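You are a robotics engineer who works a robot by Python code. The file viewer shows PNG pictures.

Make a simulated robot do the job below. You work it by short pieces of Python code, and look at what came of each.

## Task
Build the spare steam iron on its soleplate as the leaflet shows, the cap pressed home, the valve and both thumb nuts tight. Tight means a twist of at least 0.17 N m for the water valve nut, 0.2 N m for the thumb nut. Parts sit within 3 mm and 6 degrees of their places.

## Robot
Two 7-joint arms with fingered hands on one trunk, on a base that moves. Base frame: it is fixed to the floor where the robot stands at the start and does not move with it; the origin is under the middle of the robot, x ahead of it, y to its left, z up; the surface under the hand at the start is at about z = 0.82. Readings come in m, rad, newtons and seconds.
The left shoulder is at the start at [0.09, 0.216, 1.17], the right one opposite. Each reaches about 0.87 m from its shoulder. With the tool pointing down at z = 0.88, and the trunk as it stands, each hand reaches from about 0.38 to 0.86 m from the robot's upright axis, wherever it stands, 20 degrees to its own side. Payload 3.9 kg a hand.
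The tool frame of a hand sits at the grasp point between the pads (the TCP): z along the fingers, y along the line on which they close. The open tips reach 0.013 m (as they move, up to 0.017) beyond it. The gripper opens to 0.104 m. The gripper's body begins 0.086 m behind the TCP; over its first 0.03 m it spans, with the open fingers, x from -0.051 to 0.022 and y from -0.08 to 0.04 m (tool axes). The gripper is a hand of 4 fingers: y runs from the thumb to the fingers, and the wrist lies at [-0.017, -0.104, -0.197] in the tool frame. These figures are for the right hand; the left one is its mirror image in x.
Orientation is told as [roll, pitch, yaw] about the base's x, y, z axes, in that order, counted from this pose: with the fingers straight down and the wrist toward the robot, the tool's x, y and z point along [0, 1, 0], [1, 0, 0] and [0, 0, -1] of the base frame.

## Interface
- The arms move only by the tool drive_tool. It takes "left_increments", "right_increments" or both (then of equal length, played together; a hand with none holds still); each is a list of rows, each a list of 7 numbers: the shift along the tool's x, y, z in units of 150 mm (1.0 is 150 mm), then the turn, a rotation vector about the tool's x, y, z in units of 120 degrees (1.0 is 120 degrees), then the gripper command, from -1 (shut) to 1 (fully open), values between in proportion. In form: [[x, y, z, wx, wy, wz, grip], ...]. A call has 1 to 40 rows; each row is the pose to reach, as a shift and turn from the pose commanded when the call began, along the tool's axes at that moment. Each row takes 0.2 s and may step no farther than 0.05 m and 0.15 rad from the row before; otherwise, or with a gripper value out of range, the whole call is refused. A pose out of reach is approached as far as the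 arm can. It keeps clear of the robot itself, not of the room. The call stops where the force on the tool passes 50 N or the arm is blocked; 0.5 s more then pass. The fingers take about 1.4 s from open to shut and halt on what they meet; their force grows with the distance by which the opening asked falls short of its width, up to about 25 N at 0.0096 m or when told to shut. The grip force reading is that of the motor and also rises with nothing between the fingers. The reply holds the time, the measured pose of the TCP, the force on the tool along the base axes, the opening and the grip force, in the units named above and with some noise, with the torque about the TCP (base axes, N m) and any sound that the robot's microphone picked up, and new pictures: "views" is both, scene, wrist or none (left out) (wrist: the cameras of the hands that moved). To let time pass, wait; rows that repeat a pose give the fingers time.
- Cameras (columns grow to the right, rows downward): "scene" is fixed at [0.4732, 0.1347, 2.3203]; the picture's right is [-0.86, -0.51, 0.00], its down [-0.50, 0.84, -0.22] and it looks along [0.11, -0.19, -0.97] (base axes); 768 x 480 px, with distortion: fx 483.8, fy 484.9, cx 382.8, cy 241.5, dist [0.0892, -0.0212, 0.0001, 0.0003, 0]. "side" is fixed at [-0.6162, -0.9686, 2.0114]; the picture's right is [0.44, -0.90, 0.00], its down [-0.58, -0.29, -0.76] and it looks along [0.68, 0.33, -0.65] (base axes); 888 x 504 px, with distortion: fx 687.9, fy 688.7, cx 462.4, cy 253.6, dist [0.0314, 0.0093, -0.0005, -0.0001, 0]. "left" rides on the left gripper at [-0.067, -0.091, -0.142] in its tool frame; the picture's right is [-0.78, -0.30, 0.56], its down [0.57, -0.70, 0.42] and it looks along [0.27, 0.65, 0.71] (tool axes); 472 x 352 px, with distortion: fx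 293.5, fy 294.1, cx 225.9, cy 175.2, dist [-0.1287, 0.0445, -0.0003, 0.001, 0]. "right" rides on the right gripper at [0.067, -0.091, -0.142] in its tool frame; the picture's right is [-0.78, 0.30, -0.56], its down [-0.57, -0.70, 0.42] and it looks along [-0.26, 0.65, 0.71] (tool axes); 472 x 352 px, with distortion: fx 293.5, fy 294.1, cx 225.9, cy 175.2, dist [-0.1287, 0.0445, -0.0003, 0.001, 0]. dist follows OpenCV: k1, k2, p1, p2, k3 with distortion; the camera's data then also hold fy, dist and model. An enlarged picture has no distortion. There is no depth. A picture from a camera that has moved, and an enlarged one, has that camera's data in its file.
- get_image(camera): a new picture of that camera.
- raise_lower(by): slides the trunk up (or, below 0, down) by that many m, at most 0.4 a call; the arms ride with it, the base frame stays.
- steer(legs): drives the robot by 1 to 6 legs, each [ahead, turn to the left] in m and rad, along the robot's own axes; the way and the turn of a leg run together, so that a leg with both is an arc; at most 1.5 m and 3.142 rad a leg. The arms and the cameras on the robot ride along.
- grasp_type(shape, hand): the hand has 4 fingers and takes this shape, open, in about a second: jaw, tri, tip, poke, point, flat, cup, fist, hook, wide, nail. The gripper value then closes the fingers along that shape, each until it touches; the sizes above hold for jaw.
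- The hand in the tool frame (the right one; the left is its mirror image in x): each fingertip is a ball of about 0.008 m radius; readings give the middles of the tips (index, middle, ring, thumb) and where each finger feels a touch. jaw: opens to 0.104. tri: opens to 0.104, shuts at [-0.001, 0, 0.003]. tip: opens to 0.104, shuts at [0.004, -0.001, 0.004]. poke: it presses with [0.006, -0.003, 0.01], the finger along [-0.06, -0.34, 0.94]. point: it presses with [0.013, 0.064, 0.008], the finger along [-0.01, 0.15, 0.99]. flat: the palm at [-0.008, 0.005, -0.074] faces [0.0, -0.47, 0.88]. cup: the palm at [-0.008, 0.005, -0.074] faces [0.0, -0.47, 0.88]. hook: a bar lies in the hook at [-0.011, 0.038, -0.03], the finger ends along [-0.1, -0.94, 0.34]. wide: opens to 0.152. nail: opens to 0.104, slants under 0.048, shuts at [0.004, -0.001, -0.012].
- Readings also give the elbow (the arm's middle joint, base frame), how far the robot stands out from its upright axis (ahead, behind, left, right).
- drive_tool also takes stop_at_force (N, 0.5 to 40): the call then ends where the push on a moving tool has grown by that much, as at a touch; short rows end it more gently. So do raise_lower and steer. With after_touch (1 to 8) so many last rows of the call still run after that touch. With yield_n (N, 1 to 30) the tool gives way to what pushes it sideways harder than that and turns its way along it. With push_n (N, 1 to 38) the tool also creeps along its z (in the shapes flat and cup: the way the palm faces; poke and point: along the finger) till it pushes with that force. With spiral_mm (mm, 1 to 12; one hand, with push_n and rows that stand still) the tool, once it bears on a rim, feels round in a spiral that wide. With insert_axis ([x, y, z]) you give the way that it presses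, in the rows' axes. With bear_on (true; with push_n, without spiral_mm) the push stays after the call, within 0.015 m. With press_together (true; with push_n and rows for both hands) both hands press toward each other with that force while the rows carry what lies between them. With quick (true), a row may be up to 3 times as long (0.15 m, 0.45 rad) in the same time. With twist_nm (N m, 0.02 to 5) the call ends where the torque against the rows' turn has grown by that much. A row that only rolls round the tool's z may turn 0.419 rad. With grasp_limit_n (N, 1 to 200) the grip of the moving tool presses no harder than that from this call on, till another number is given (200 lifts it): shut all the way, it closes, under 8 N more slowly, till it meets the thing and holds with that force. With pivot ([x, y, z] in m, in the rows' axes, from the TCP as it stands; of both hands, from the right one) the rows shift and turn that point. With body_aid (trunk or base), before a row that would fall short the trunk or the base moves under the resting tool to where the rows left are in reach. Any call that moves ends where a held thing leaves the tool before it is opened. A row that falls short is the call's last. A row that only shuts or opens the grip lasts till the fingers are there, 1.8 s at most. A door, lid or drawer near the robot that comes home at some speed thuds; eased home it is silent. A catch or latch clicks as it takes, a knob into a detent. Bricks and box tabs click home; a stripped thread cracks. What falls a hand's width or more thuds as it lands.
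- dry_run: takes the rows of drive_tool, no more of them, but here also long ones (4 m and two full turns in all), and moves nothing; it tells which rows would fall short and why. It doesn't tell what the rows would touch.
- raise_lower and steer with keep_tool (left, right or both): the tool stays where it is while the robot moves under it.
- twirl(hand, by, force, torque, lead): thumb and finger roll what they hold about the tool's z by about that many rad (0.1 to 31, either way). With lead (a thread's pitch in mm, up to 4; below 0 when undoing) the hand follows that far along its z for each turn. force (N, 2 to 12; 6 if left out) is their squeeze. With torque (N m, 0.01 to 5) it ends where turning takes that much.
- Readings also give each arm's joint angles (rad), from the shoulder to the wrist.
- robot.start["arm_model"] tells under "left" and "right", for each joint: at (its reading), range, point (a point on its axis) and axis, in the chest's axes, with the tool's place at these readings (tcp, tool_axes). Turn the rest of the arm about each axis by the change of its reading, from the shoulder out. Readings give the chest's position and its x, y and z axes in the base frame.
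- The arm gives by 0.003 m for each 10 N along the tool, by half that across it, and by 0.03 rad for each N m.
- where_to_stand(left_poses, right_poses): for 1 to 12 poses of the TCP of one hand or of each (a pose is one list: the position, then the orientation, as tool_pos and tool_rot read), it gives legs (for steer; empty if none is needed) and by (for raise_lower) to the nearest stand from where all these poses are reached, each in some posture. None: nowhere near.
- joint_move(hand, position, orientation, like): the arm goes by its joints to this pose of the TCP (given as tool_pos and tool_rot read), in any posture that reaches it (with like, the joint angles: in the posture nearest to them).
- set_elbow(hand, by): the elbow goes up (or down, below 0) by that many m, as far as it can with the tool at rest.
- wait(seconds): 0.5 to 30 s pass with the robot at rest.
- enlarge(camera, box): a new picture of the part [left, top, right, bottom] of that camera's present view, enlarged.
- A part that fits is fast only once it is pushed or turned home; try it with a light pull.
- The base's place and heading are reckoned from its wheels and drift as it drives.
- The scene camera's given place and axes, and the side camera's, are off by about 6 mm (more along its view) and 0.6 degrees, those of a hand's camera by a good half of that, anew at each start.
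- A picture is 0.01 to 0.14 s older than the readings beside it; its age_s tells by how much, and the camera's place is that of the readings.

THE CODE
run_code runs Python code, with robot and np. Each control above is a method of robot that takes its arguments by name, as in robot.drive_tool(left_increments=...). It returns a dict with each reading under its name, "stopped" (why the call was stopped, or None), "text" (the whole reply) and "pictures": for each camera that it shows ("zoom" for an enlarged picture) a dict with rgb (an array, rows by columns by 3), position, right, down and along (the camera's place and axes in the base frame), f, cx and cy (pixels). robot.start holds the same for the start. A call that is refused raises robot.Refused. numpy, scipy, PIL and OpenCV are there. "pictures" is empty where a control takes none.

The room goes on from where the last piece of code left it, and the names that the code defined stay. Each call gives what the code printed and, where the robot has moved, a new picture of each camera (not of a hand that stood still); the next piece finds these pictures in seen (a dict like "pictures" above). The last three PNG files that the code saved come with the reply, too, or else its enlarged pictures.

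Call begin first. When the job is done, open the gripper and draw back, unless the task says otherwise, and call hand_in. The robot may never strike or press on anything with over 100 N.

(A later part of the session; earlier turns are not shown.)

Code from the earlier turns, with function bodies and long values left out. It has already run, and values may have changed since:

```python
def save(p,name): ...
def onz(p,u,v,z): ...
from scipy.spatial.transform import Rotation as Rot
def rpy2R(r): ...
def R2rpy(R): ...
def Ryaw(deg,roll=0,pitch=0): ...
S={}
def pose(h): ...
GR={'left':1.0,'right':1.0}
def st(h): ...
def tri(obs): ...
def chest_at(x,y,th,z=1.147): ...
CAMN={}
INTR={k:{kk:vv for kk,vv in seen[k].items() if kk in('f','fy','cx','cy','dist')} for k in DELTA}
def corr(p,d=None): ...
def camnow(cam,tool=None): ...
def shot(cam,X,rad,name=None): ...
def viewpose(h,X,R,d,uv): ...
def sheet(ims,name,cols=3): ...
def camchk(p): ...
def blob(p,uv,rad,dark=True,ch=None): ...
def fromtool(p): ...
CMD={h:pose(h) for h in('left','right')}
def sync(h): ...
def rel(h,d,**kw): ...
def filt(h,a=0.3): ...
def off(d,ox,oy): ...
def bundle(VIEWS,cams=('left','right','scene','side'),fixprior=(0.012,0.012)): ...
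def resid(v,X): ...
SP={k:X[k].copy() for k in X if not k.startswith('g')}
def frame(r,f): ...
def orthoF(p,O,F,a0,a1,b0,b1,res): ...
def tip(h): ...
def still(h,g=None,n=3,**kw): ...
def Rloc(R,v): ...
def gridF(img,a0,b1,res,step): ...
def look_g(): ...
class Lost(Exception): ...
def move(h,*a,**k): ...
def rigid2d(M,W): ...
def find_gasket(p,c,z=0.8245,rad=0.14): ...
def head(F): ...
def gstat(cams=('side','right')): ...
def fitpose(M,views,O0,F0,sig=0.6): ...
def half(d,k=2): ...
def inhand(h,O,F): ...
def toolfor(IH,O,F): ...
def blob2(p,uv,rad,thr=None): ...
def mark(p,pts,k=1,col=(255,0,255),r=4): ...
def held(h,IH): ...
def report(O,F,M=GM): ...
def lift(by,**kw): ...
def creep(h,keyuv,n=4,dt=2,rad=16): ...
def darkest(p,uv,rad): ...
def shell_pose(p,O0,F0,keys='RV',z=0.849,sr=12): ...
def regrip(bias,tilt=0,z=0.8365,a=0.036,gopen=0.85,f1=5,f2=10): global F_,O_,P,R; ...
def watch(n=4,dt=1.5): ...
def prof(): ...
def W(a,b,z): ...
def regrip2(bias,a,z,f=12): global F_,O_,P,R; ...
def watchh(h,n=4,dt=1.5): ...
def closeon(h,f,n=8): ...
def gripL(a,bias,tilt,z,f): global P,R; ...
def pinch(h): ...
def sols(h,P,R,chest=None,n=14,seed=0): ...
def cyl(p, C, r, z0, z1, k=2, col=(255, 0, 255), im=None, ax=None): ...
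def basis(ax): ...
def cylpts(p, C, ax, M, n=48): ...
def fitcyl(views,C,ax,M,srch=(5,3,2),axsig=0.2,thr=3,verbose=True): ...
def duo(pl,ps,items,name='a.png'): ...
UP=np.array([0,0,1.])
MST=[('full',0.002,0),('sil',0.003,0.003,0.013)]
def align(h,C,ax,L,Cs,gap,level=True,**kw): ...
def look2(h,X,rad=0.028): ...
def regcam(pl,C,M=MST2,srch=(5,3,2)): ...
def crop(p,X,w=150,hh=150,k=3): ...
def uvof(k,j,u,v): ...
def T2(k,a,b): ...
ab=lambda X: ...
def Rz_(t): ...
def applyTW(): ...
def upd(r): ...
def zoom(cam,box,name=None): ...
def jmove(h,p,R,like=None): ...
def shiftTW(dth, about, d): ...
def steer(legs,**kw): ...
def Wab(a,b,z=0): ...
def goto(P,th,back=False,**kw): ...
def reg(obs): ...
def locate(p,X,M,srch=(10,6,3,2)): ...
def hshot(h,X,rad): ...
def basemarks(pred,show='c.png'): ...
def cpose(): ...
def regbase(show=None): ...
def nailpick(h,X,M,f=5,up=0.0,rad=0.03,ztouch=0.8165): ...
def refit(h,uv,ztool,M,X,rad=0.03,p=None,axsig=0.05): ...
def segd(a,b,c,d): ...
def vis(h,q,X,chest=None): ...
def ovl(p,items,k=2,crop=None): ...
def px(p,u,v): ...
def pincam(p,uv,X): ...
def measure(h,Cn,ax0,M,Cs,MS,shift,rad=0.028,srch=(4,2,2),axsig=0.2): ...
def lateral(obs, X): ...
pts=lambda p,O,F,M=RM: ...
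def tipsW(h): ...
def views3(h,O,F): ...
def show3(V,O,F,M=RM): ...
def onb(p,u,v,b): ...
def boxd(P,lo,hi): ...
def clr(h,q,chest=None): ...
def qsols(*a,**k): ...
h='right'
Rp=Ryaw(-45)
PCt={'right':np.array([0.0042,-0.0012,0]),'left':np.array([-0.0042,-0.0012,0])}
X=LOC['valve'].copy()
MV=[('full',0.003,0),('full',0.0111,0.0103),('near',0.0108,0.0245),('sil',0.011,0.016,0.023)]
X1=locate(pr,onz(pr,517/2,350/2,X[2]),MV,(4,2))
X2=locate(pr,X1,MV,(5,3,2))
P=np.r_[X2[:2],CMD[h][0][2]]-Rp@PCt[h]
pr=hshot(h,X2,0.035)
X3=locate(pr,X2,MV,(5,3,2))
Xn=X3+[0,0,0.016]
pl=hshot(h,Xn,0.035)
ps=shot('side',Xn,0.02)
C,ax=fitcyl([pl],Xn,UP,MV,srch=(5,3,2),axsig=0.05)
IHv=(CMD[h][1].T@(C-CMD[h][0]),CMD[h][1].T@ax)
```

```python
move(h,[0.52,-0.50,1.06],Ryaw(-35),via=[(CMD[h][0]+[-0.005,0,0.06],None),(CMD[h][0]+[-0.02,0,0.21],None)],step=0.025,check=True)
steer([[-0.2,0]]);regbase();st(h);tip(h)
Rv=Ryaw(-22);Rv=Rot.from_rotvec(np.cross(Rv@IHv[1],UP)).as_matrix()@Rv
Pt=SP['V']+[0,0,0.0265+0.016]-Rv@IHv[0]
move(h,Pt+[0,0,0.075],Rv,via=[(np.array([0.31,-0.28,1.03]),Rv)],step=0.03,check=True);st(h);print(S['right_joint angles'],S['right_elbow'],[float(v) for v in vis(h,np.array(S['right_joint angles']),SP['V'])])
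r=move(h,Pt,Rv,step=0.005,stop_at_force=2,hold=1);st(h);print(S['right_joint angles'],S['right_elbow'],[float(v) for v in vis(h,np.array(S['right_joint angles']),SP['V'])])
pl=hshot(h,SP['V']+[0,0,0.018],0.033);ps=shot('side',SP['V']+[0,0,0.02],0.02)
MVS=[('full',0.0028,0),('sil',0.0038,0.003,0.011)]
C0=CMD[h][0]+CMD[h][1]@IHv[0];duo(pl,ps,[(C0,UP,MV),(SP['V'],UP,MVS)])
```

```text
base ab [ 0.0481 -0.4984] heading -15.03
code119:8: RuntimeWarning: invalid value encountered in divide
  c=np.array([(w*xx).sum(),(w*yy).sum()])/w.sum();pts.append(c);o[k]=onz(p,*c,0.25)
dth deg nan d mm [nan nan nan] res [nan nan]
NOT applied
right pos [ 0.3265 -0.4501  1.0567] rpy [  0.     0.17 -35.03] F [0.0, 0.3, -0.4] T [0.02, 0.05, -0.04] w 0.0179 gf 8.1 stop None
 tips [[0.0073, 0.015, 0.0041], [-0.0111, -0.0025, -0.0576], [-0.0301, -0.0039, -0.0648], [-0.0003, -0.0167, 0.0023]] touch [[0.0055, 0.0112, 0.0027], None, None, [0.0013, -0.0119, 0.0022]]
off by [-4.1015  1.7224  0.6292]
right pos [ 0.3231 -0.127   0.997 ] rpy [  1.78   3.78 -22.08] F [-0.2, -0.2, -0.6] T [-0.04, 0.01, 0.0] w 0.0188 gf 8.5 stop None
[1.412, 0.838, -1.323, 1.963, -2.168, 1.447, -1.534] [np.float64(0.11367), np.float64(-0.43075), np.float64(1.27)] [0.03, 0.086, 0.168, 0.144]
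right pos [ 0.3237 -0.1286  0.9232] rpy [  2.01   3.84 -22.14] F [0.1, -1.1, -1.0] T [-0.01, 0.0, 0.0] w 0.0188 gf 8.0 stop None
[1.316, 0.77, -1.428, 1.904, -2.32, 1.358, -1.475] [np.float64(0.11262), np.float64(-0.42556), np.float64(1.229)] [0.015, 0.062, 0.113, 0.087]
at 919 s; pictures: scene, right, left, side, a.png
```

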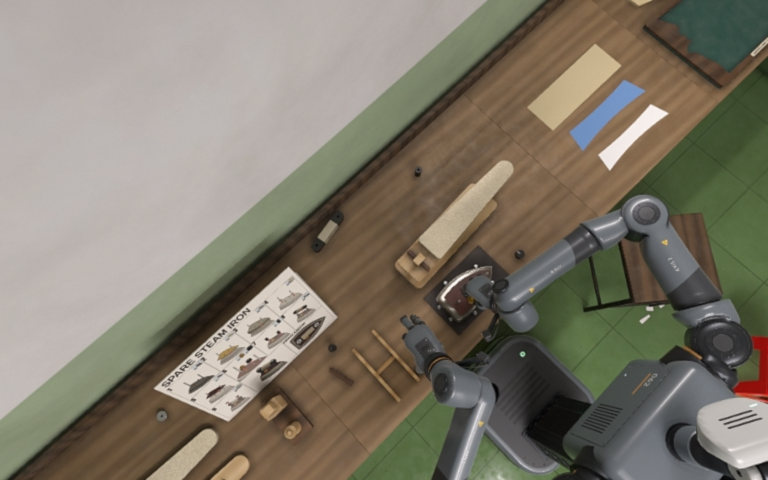

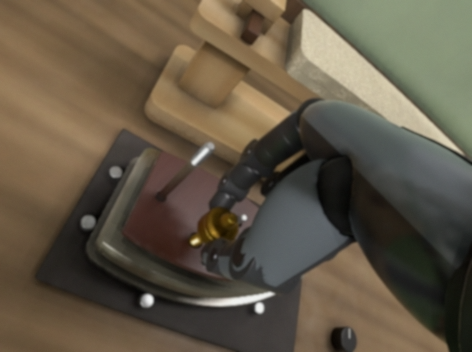

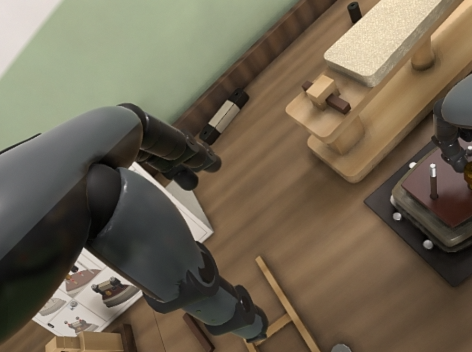

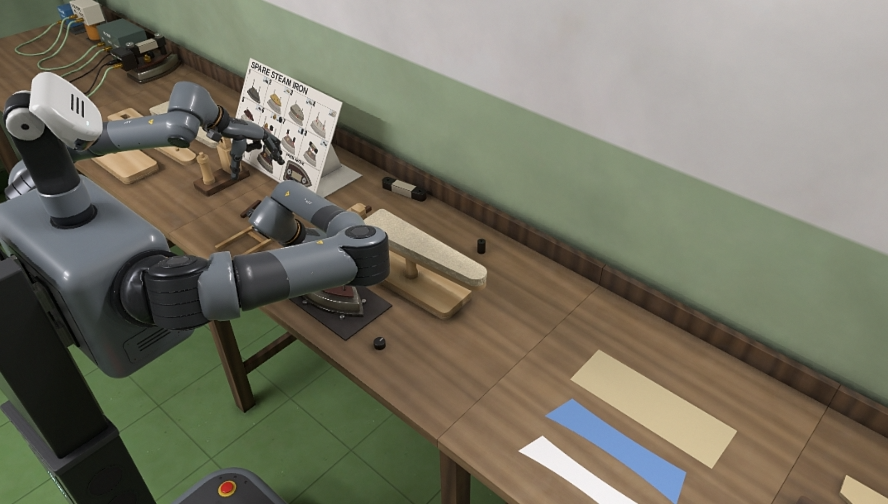

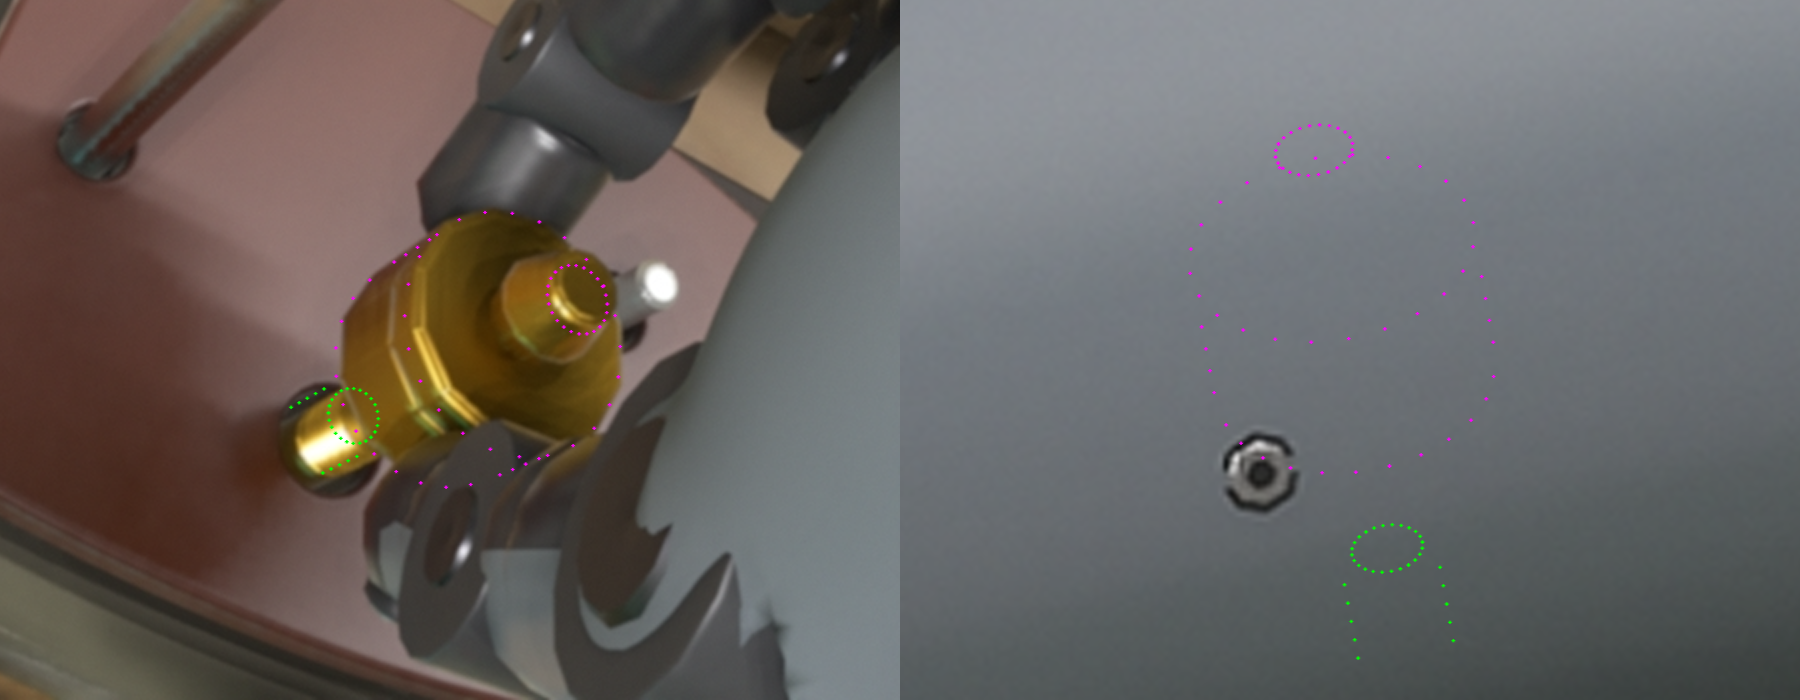

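```python
r=upd(robot.set_elbow(hand=h,by=0.11));st(h);print(S['right_joint angles'],S['right_elbow'],[float(v) for v in vis(h,np.array(S['right_joint angles']),SP['V'])])
upd(robot.grasp_type(shape='tip',hand='left'));GR['left']=1;still('left',g=-0.2,n=4,grasp_limit_n=200)
RL=Ryaw(-60);PL=viewpose('left',SP['V']+[0,0,0.01],RL,0.30,(410,150));print(PL);sols('left',PL,RL,n=4)
```

```text
right pos [ 0.3239 -0.1283  0.923 ] rpy [  2.01   3.84 -22.14] F [1.1, -0.5, -1.1] T [-0.01, -0.02, 0.05] w 0.0188 gf 8.0 stop None
[1.775, 0.675, -1.888, 1.866, -2.086, 1.058, -1.216] [np.float64(0.14265), np.float64(-0.36576), np.float64(1.3392)] [0.101, 0.134, 0.115, 0.089]
[ 0.4228 -0.0187  1.0214]
  m 0.36 [ 0.74  1.19 -0.78  2.15  1.18 -1.02  0.29] elbow [0.21 0.38 1.19]
  m 0.19 [ 0.4   0.07 -0.08  2.04  0.48 -1.82 -0.33] elbow [0.13 0.16 0.99]
at 924 s; pictures: scene, left, side
```

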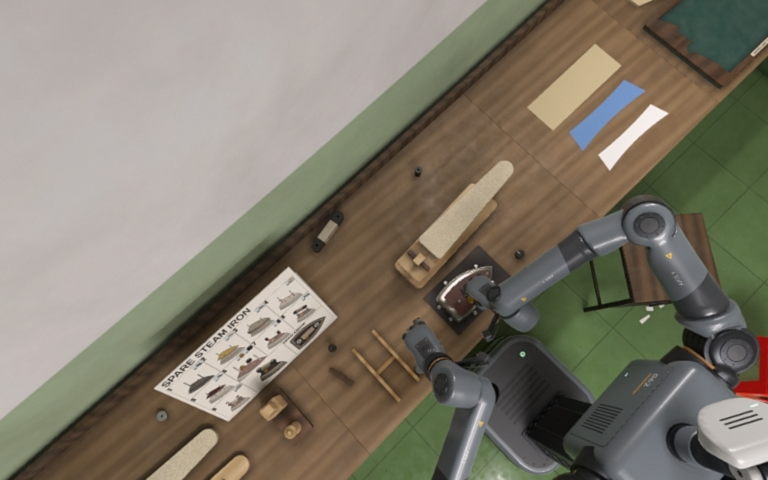

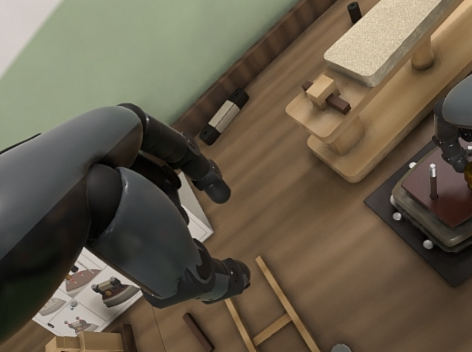

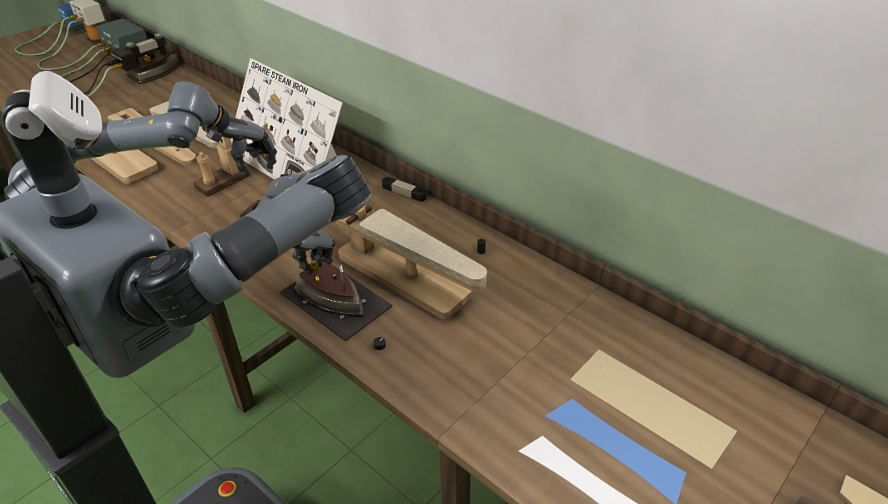

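```python
h='right';pl=hshot(h,SP['V']+[0,0,0.018],0.04);ps=shot('side',SP['V']+[0,0,0.02],0.02)
duo(pl,ps,[(C0,UP,MV),(SP['V'],UP,MVS),(SP['P'],UP,MST)])
pw=hshot(h,SP['R']-[0,0,0.03],0.06);save(ovl(pw,[(SP['R'],UP,MST),(SP['P'],UP,MST),(np.r_[SP['R'][:2],0.8815],UP,[('full',0.004,0)])]),'b.png')
```

```text
at 924 s; pictures: a.png, b.png
```

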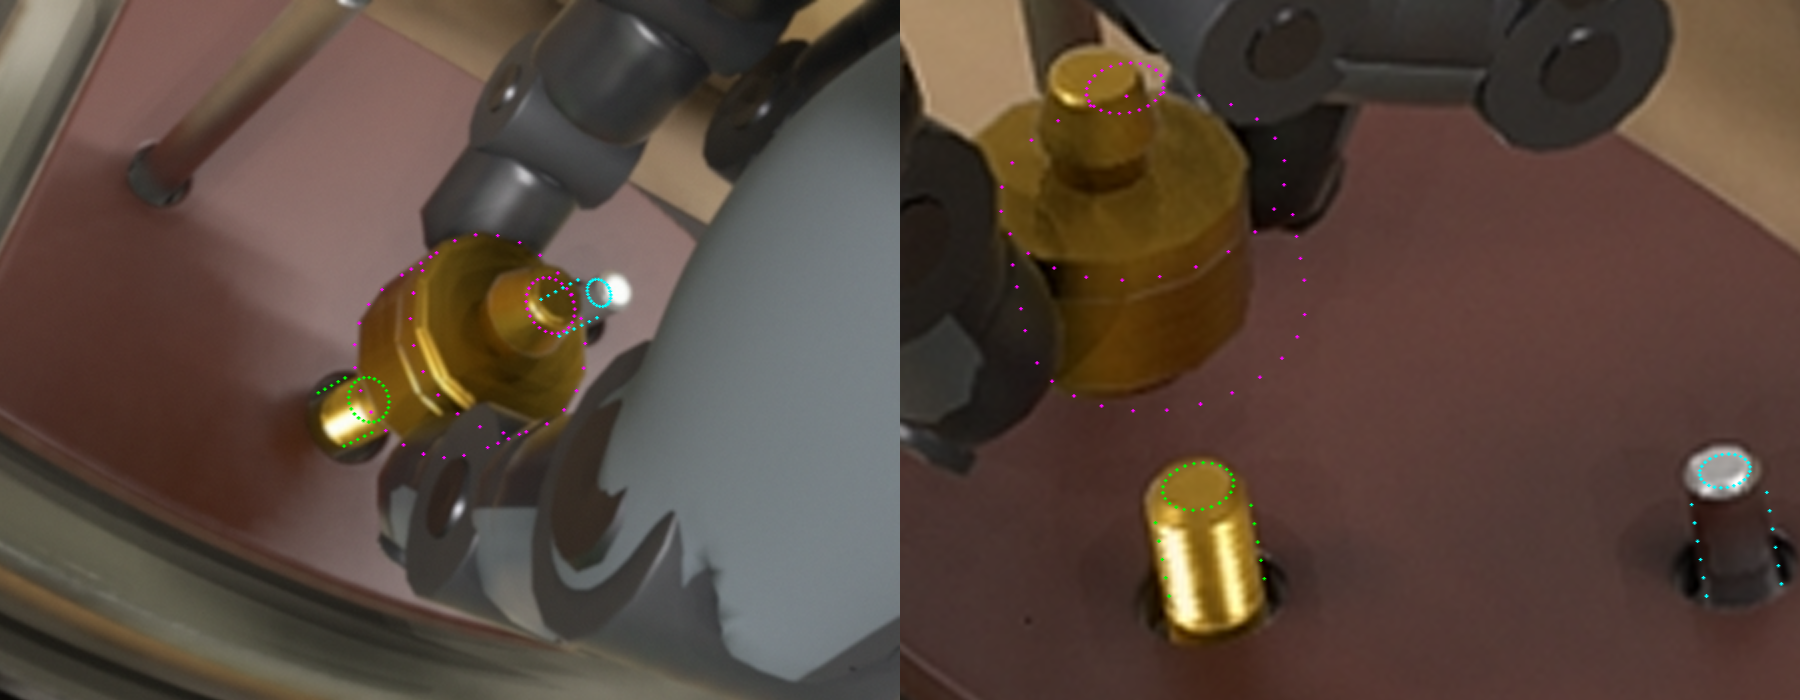

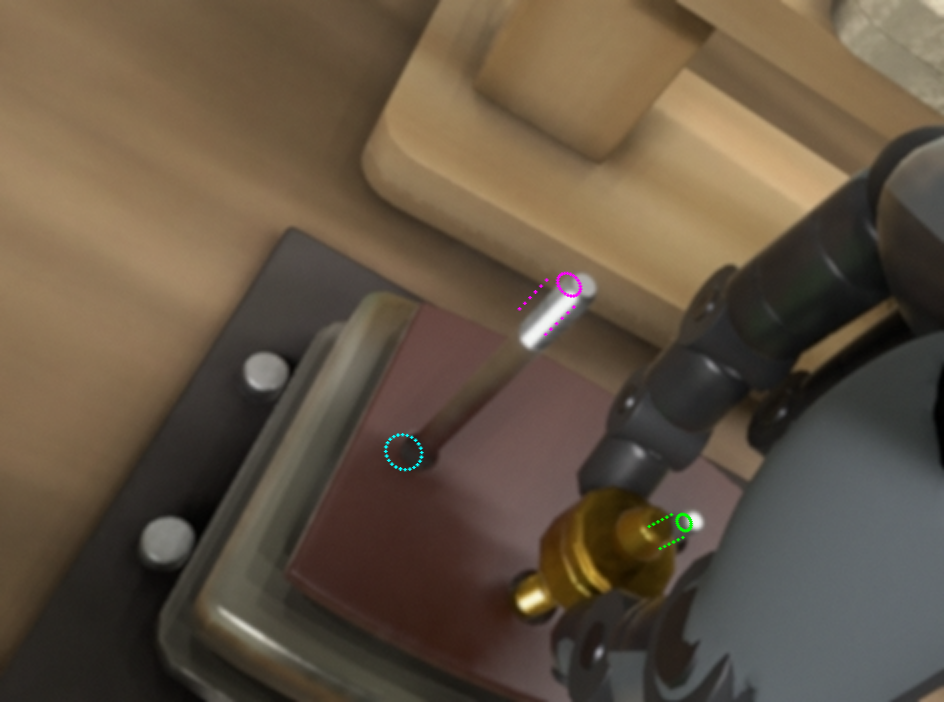

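```python
duo(pl,ps,[(C0,UP,MV),(SP['V'],UP,MVS),(SP['P'],UP,MST)])
pl2=pincam(pl,px(pl,615,290),SP['P']);SP['V']=SP['V']+[-0.0001,0.0001,0]
Cg,e=tri([(pl2,px(pl,559,297)),(ps,px(ps,1098-900,76))]);print(Cg,e)
MV=[('full',0.003,0),('full',0.0108,0.0103),('near',0.0106,0.0243),('sil',0.0107,0.016,0.023)]
C,ax=fitcyl([pl2,ps],Cg,Rot.from_rotvec([0.03,0.06,0]).apply(UP),MV,srch=(4,3,2));print('bottom-stub',(C-ax*0.0263-SP['V'])*1000)
duo(pl2,ps,[(C,ax,MV),(SP['V'],UP,MVS),(SP['P'],UP,MST)]);shift=pl2['position']-pl['position'];print(CMD[h][1].T@ax)
```

```text
pin shift [-0.28  1.85 -1.4 ]
[ 0.3266 -0.1217  0.9365] [0.0001 0.0001]
fit C [ 0.3265 -0.1214  0.9366] tilt xy deg [ 2.9 -2.3] med res px 0.75
bottom-stub [-1.4619  3.42   17.0908]
[ 0.0116 -0.0062 -0.9999]
at 924 s; pictures: a.png
```

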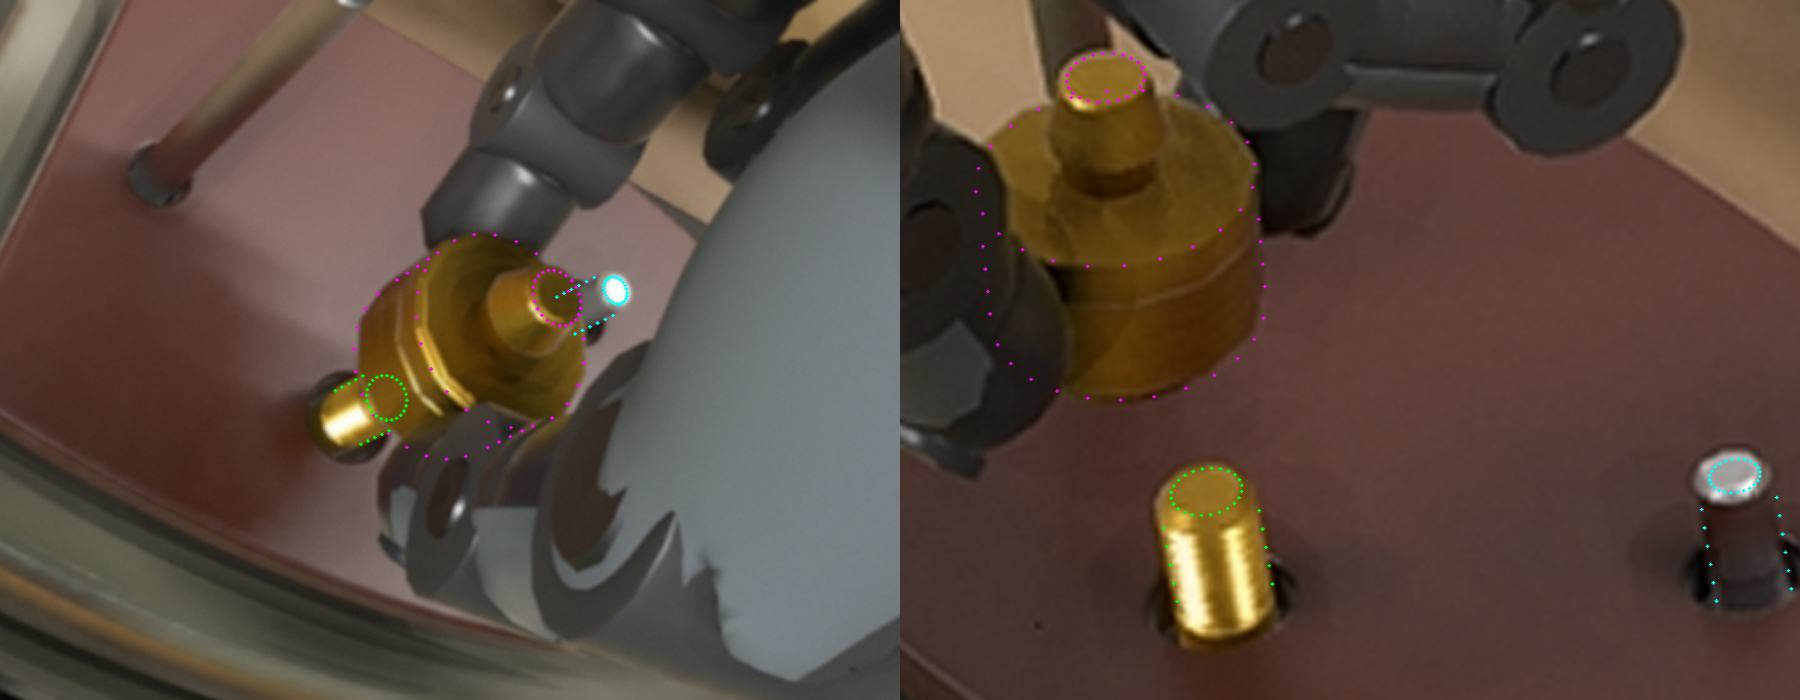

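```python
axh=CMD[h][1]@np.array([0.005,-0.003,-1]);axh/=np.linalg.norm(axh)
Cn=align(h,C+(axh-ax)*0.016,axh,0.0263,SP['V'],0.006,hold=2);st(h)
pl=hshot(h,SP['V']+[0,0,0.018],0.033);ps=shot('side',SP['V']+[0,0,0.02],0.02)
pl2=dict(pl);pl2['position']=pl['position']+shift
C,ax=fitcyl([pl2,ps],Cn,UP,MV,srch=(5,3,2),axsig=0.05);print('bottom-stub',(C-ax*0.0263-SP['V'])*1000)
duo(pl2,ps,[(C,ax,MV),(SP['V'],UP,MVS+[('near',0.0055,0.0118)]),(SP['P'],UP,MST)])
```

```text
right pos [ 0.3275 -0.1303  0.9133] rpy [  0.17  -0.23 -22.08] F [0.4, -0.6, -1.3] T [-0.02, -0.01, 0.03] w 0.0188 gf 8.4 stop None
fit C [ 0.3268 -0.1232  0.9269] tilt xy deg [2.1 0.1] med res px 0.94
bottom-stub [-0.837   0.4947  7.2856]
at 925 s; pictures: scene, right, side, a.png
```

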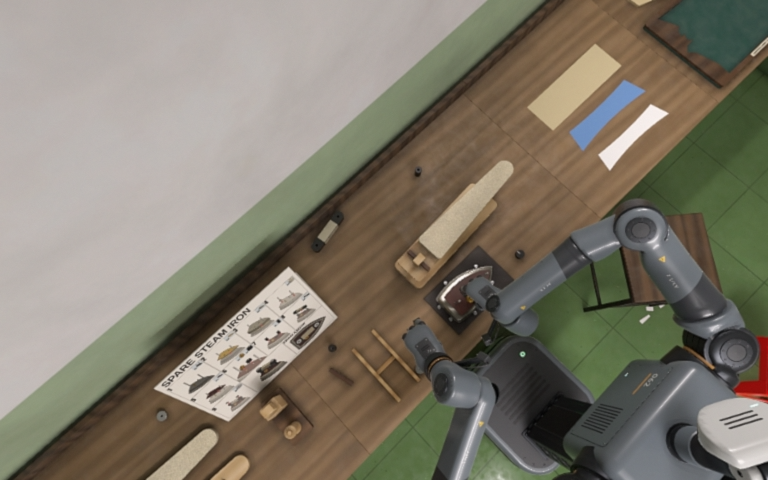

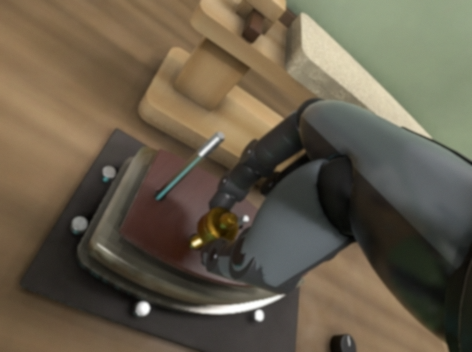

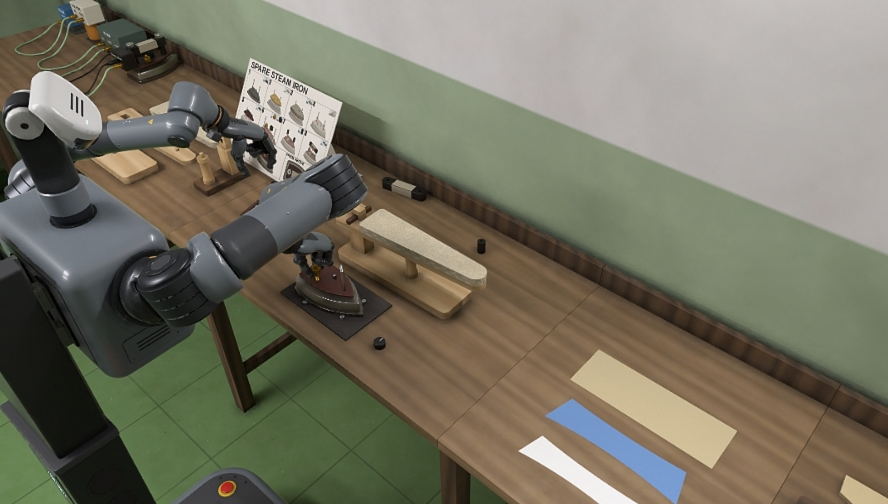

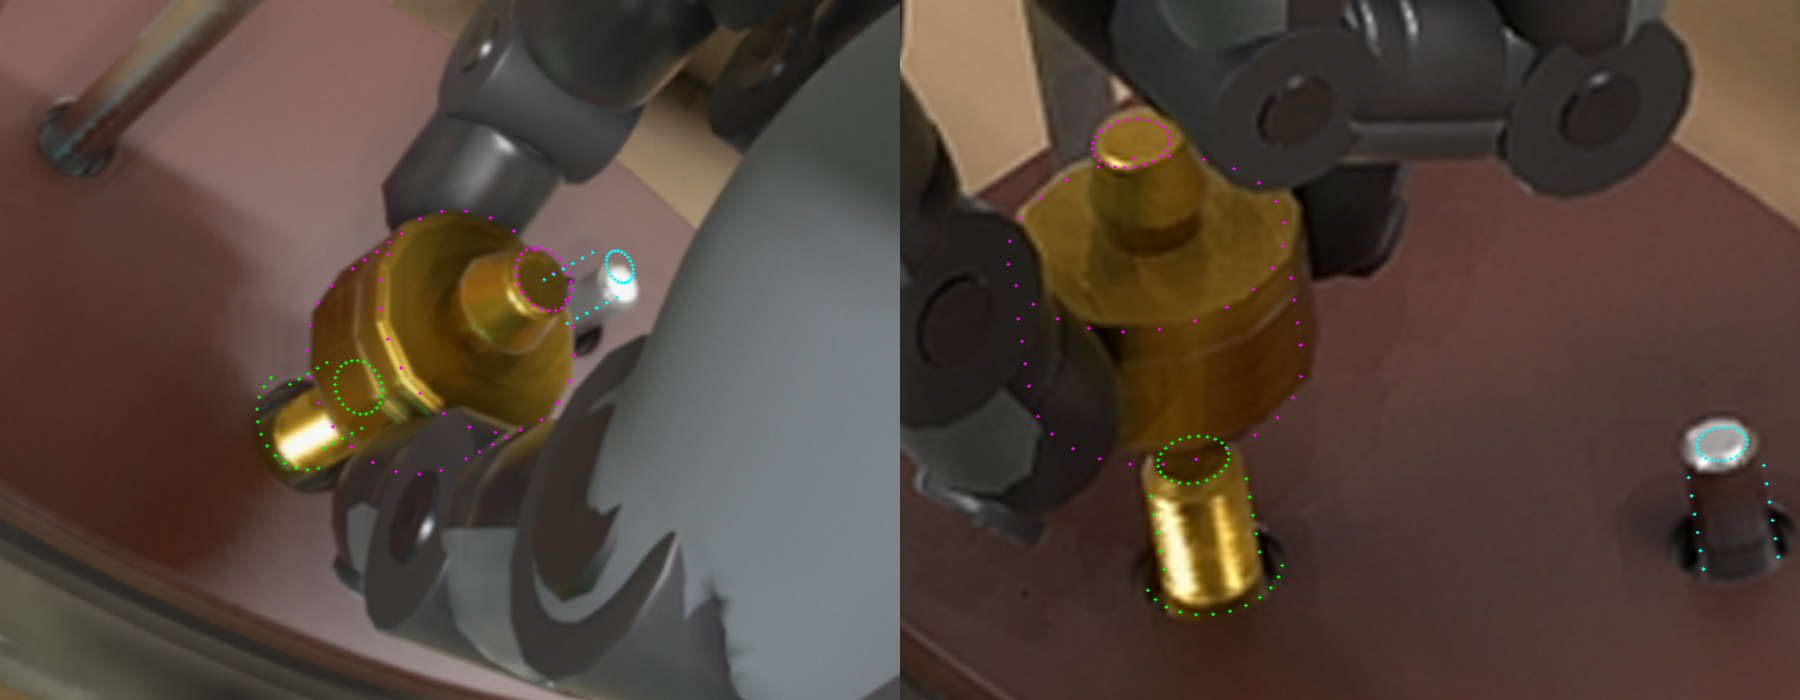

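```python
pl2=pincam(pl,px(pl,621,286),SP['P'])
Cg,e=tri([(pl2,px(pl,545,281)),(ps,px(ps,1138-900,139))]);print(Cg,e)
e=lateral([(pl,px(pl,545,281),px(pl,315,437)),(ps,px(ps,1138-900,139),None)],SP['V'])
C,ax=fitcyl([pl2,ps],Cg,UP,MV,srch=(2,2),axsig=0.05);print('bottom-stub',(C-ax*0.0263-SP['V'])*1000,'top',(C-SP['V'])*1000)
duo(pl2,ps,[(C,ax,MV),(SP['V'],UP,MVS+[('near',0.0055,0.0118)]),(SP['P'],UP,MST)])
```

```text
pin shift [ 1.93  2.33 -0.89]
[ 0.3285 -0.1231  0.9266] [0.0006 0.0006]
lateral mm [ 2.48 -0.3 ] -> part-stud xy [2.04 1.41]
fit C [ 0.3283 -0.123   0.9265] tilt xy deg [-1.6  0.6] med res px 0.78
bottom-stub [2.3146 0.4173 6.9364] top [ 1.5867  0.7029 33.2247]
at 925 s; pictures: a.png
```

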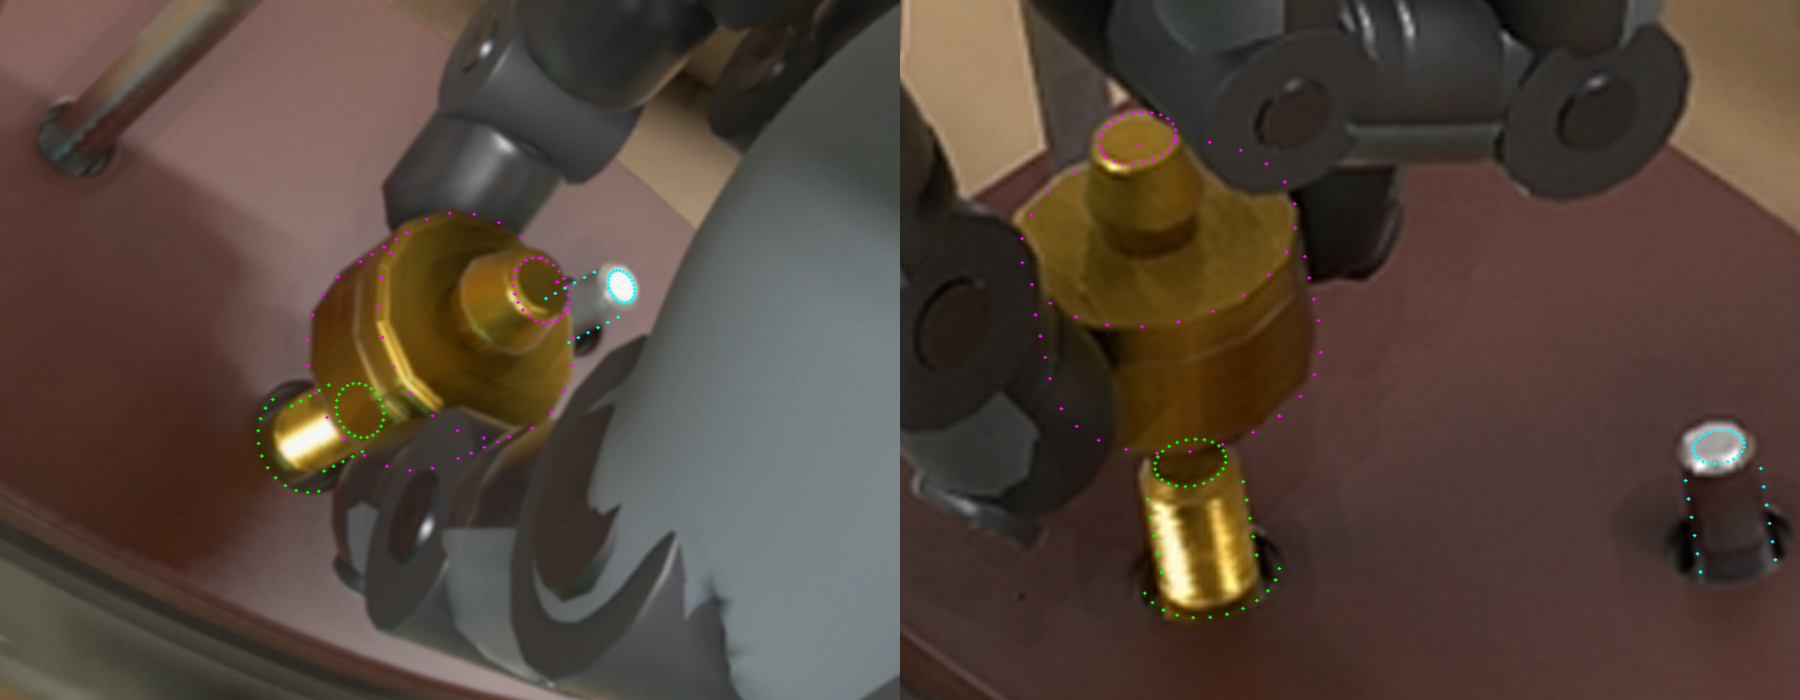

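```python
sync(h);rel(h,[-0.0019,-0.0009,-0.002],hold=1)
RL=Ryaw(-78);PL=np.array([0.43,0.06,0.90])
move('left',PL,RL,via=[(np.array([0.43,0.07,1.02]),Ryaw(-55))],step=0.03,check=True);st('left');print(S['left_joint angles'],clr('left',S['left_joint angles']));sync('left')
pk=hshot('left',SP['V']+[0,0,0.012],0.03);pl=hshot(h,SP['V']+[0,0,0.018],0.033);ps=shot('side',SP['V']+[0,0,0.02],0.02)
Cn=np.r_[SP['V'][:2],0.9246]
items=[(Cn,UP,MV),(SP['V'],UP,MVS+[('near',0.0055,0.0118)]),(SP['P'],UP,MST)]
duo(pl,ps,items);save(ovl(pk,items),'b.png')
```

```text
left pos [0.4275 0.0593 0.9005] rpy [  0.23   0.11 -78.23] F [0.2, 0.5, 1.0] T [-0.01, -0.02, 0.0] w 0.0412 gf 0.0 stop None
[0.379, 1.077, -0.564, 1.943, 1.381, -1.002, -0.485] {'board': 0.184, 'studs': 0.21, 'table': 0.188, 'leaflet': 0.189}
at 928 s; pictures: scene, left, side, a.png, b.png
```

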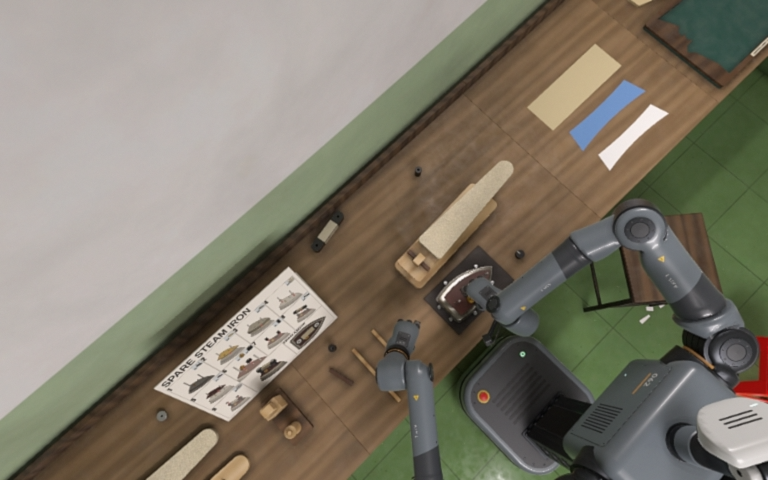

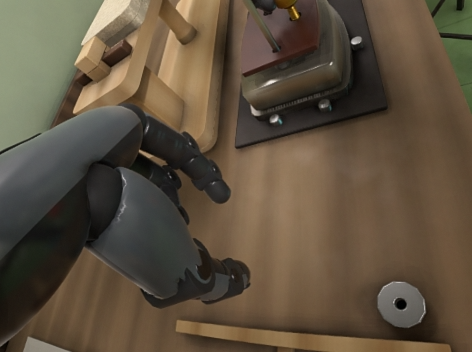

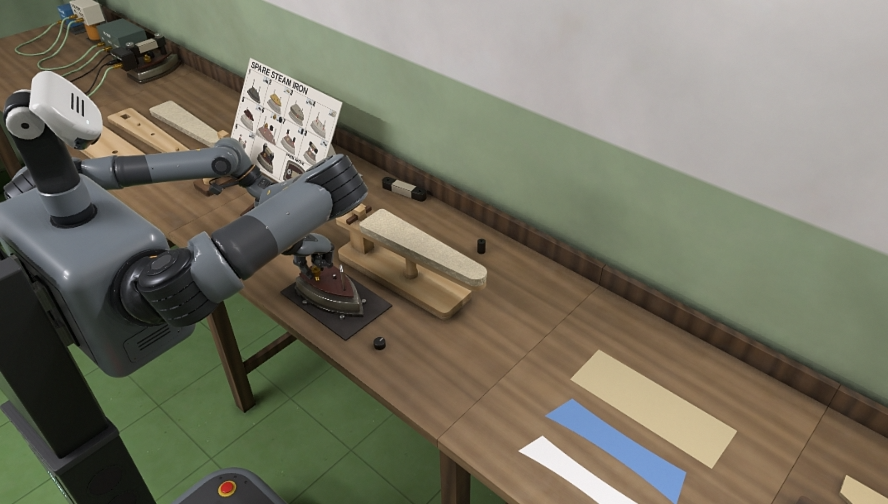

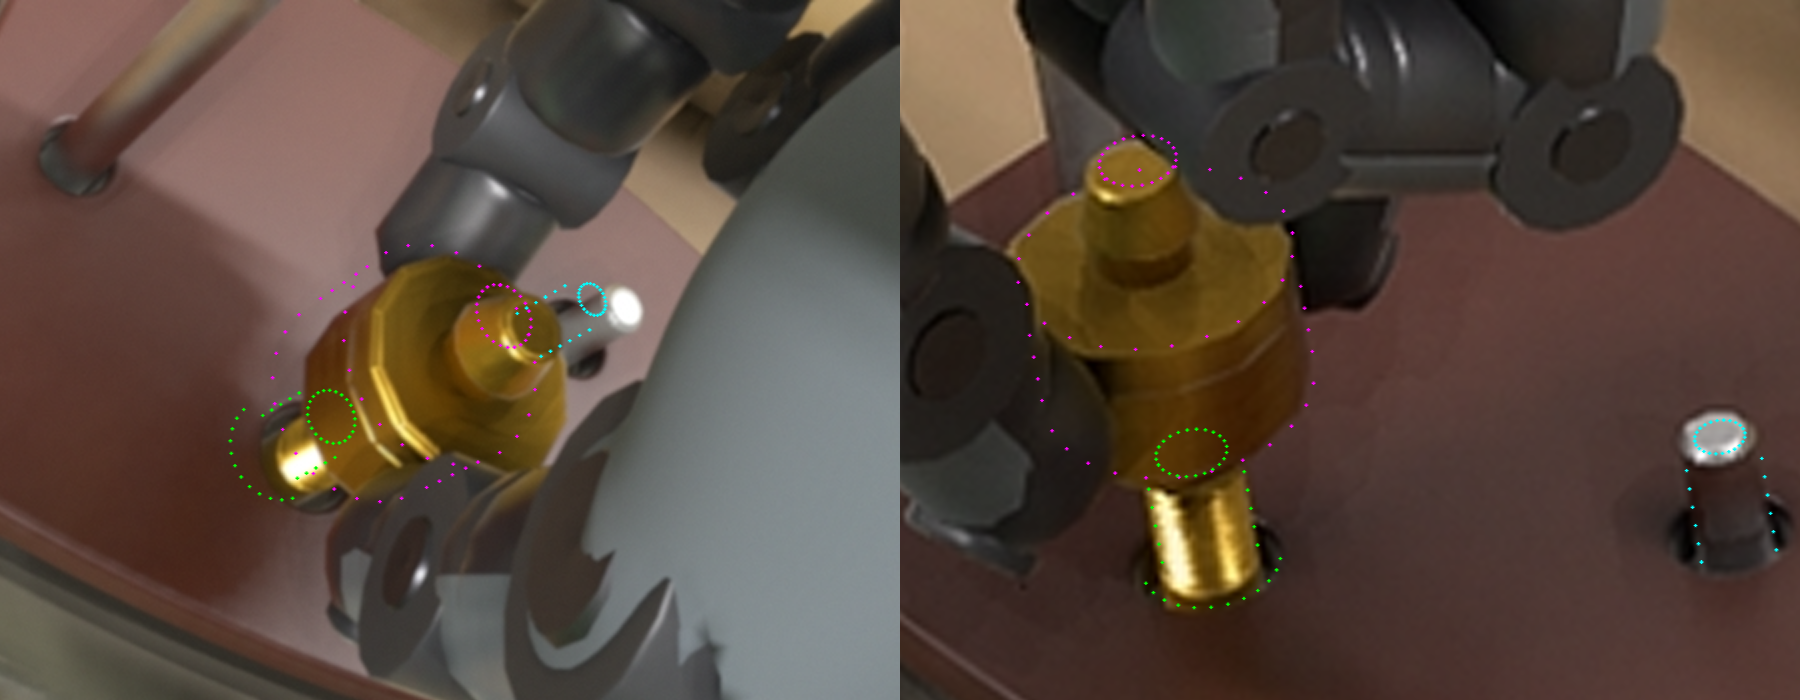

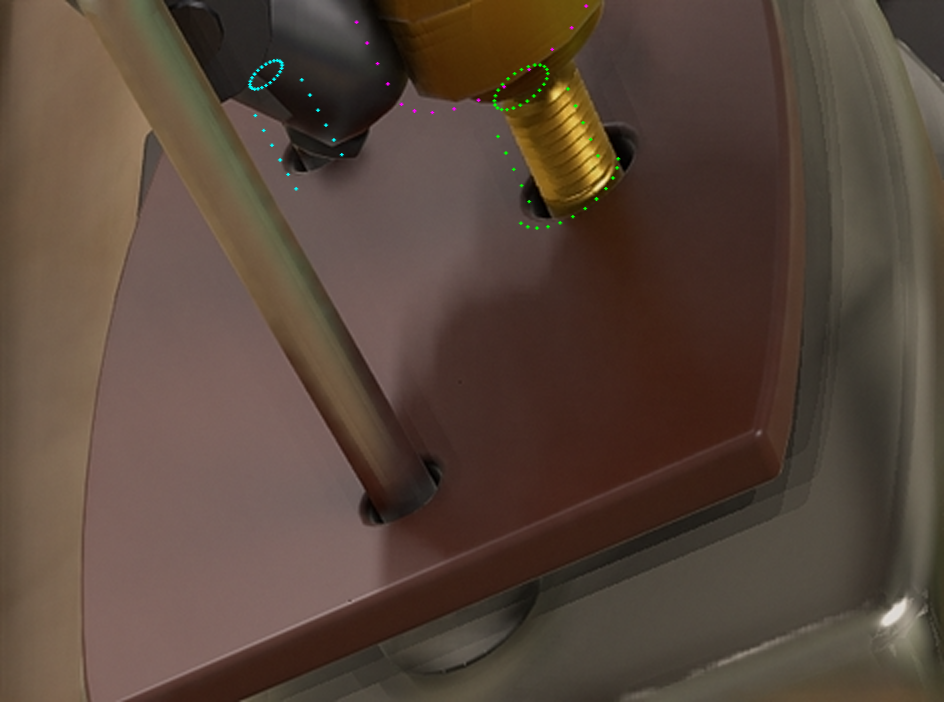

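```python
def aimcam(h,X,uv,campos=None):
    p,R=CMD[h];c_,Rc=CAMN[h];cp=p+R@c_ if campos is None else np.array(campos);I=INTR[h]
    v=R@Rc@np.array([(uv[0]-I['cx'])/I['f'],(uv[1]-I['cy'])/I['f'],1]);v/=np.linalg.norm(v);d=X-cp;d/=np.linalg.norm(d)
    a=np.cross(v,d);D=Rot.from_rotvec(a/np.linalg.norm(a)*np.arccos(v@d)).as_matrix();Rn=D@R;return cp-Rn@c_,Rn
Pn,Rn=aimcam('left',SP['V']+[0,0,0.012],(300,70),CMD['left'][0]+CMD['left'][1]@CAMN['left'][0]+[0,0.01,-0.03]);print(Pn,np.degrees(R2rpy(Rn)))
move('left',Pn,Rn,check=True,hold=1);st('left');print(clr('left',S['left_joint angles']));sync('left')
pk=hshot('left',SP['V']+[0,0,0.012],0.025);save(ovl(pk,items),'b.png')
```

```text
[0.4133 0.0221 0.898 ] [ -5.8316 -17.3863 -81.7681]
left pos [0.4133 0.0223 0.9002] rpy [ -5.9  -17.65 -81.09] F [0.0, -0.1, 0.1] T [0.02, -0.01, -0.02] w 0.0412 gf 0.1 stop None
{'board': 0.182, 'studs': 0.207, 'table': 0.155, 'leaflet': 0.189}
at 930 s; pictures: scene, left, side, b.png
```

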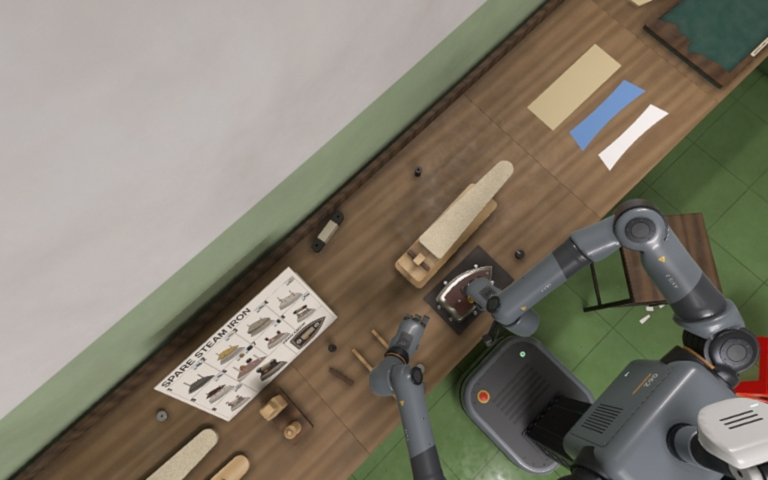

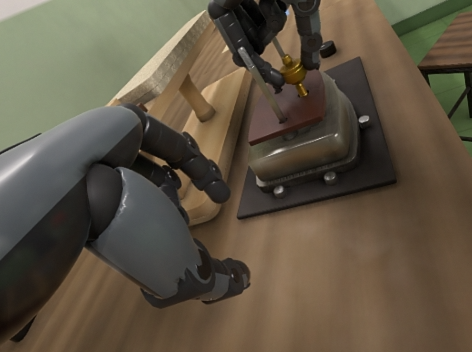

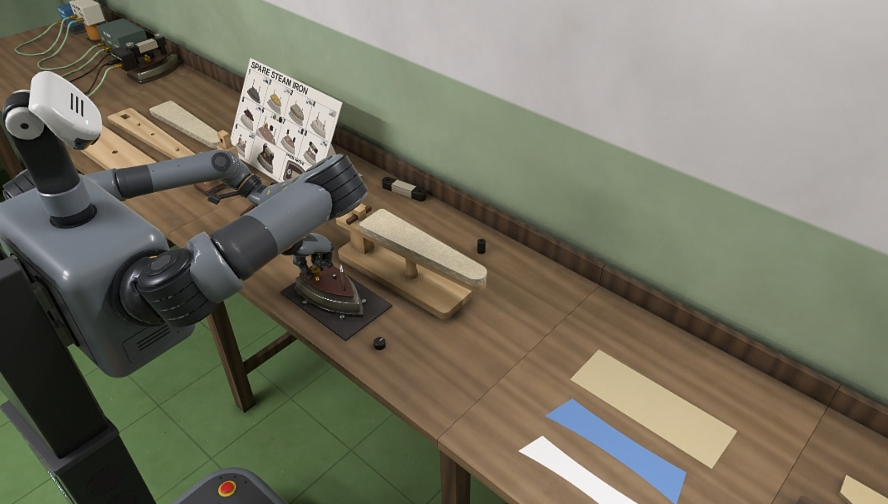

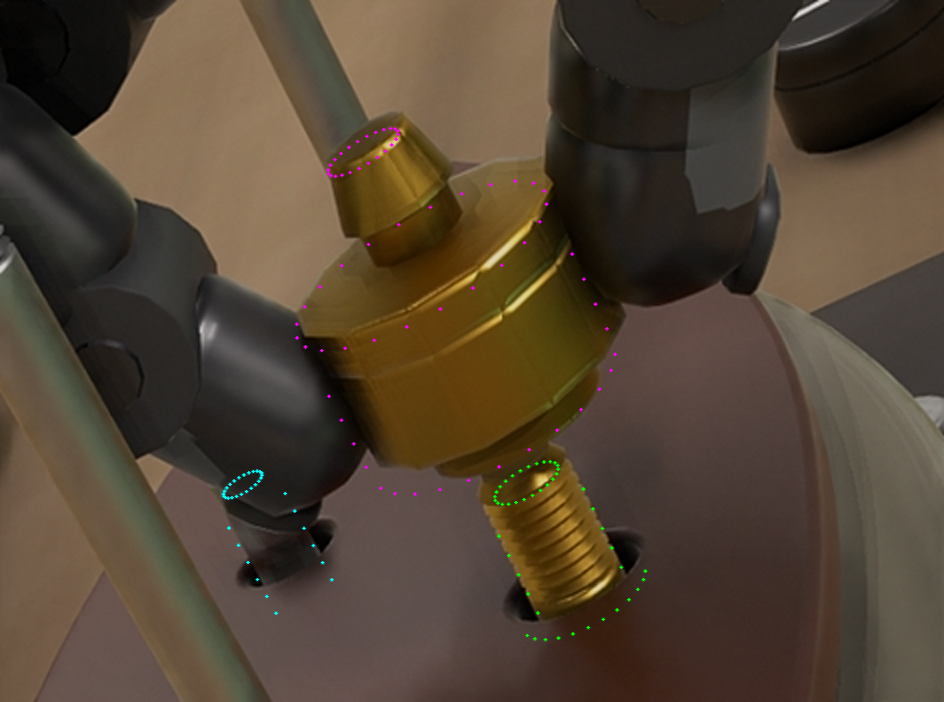

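```python
duo(pl,ps,items,'a.png');ovl(pk,items)
print('top');e1=lateral([(pl,px(pl,535,326),px(pl,305,462)),(ps,px(ps,1133-900,166),None),(pk,px(pk,367,136),px(pk,547,520))],SP['V'])
print('boss');lateral([(pk,px(pk,519,428),px(pk,547,520)),(ps,px(ps,1133-900,166),None)],SP['V'])
rel(h,[-e1[0],-e1[1],0],hold=1)
z0=pose(h)[0][2];r=rel(h,[0,0,-0.014],step=0.0015,stop_at_force=2);st(h);tip(h);print('went',(z0-pose(h)[0][2])*1000)
def vlook(name='b.png'):
    pk=hshot('left',SP['V']+[0,0,0.008],0.025);save(mark(pk,[],2),name);return pk
pk=vlook()
```

```text
top
lateral mm [ 0.54  0.4  -0.63] -> part-stud xy [-0.19  0.71]
boss
lateral mm [-1.21  0.4 ] -> part-stud xy [-1.24 -0.55]
STOPPED stopped in row 5 (right hand): the force on the tool changed by as much as was asked; the commanded pose now lies on the row's line, as far along as the tool got
right pos [ 0.324  -0.1327  0.9072] rpy [  0.17  -0.23 -22.08] F [-0.6, -0.1, 1.1] T [0.01, 0.0, -0.01] w 0.0203 gf 8.0 stop stopped in row 5 (right hand): the force on the tool changed by as much as was asked; the commanded pose now lies on the row's line, as far along as the tool got
 tips [[0.008, 0.0143, 0.004], [-0.0111, -0.0025, -0.0576], [-0.0301, -0.0039, -0.0648], [-0.0002, -0.0175, 0.0021]] touch [[0.0061, 0.0092, 0.0038], None, None, [0.0016, -0.0128, 0.0015]]
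went 4.6000000000000485
at 931 s; pictures: scene, right, side, a.png, b.png
```

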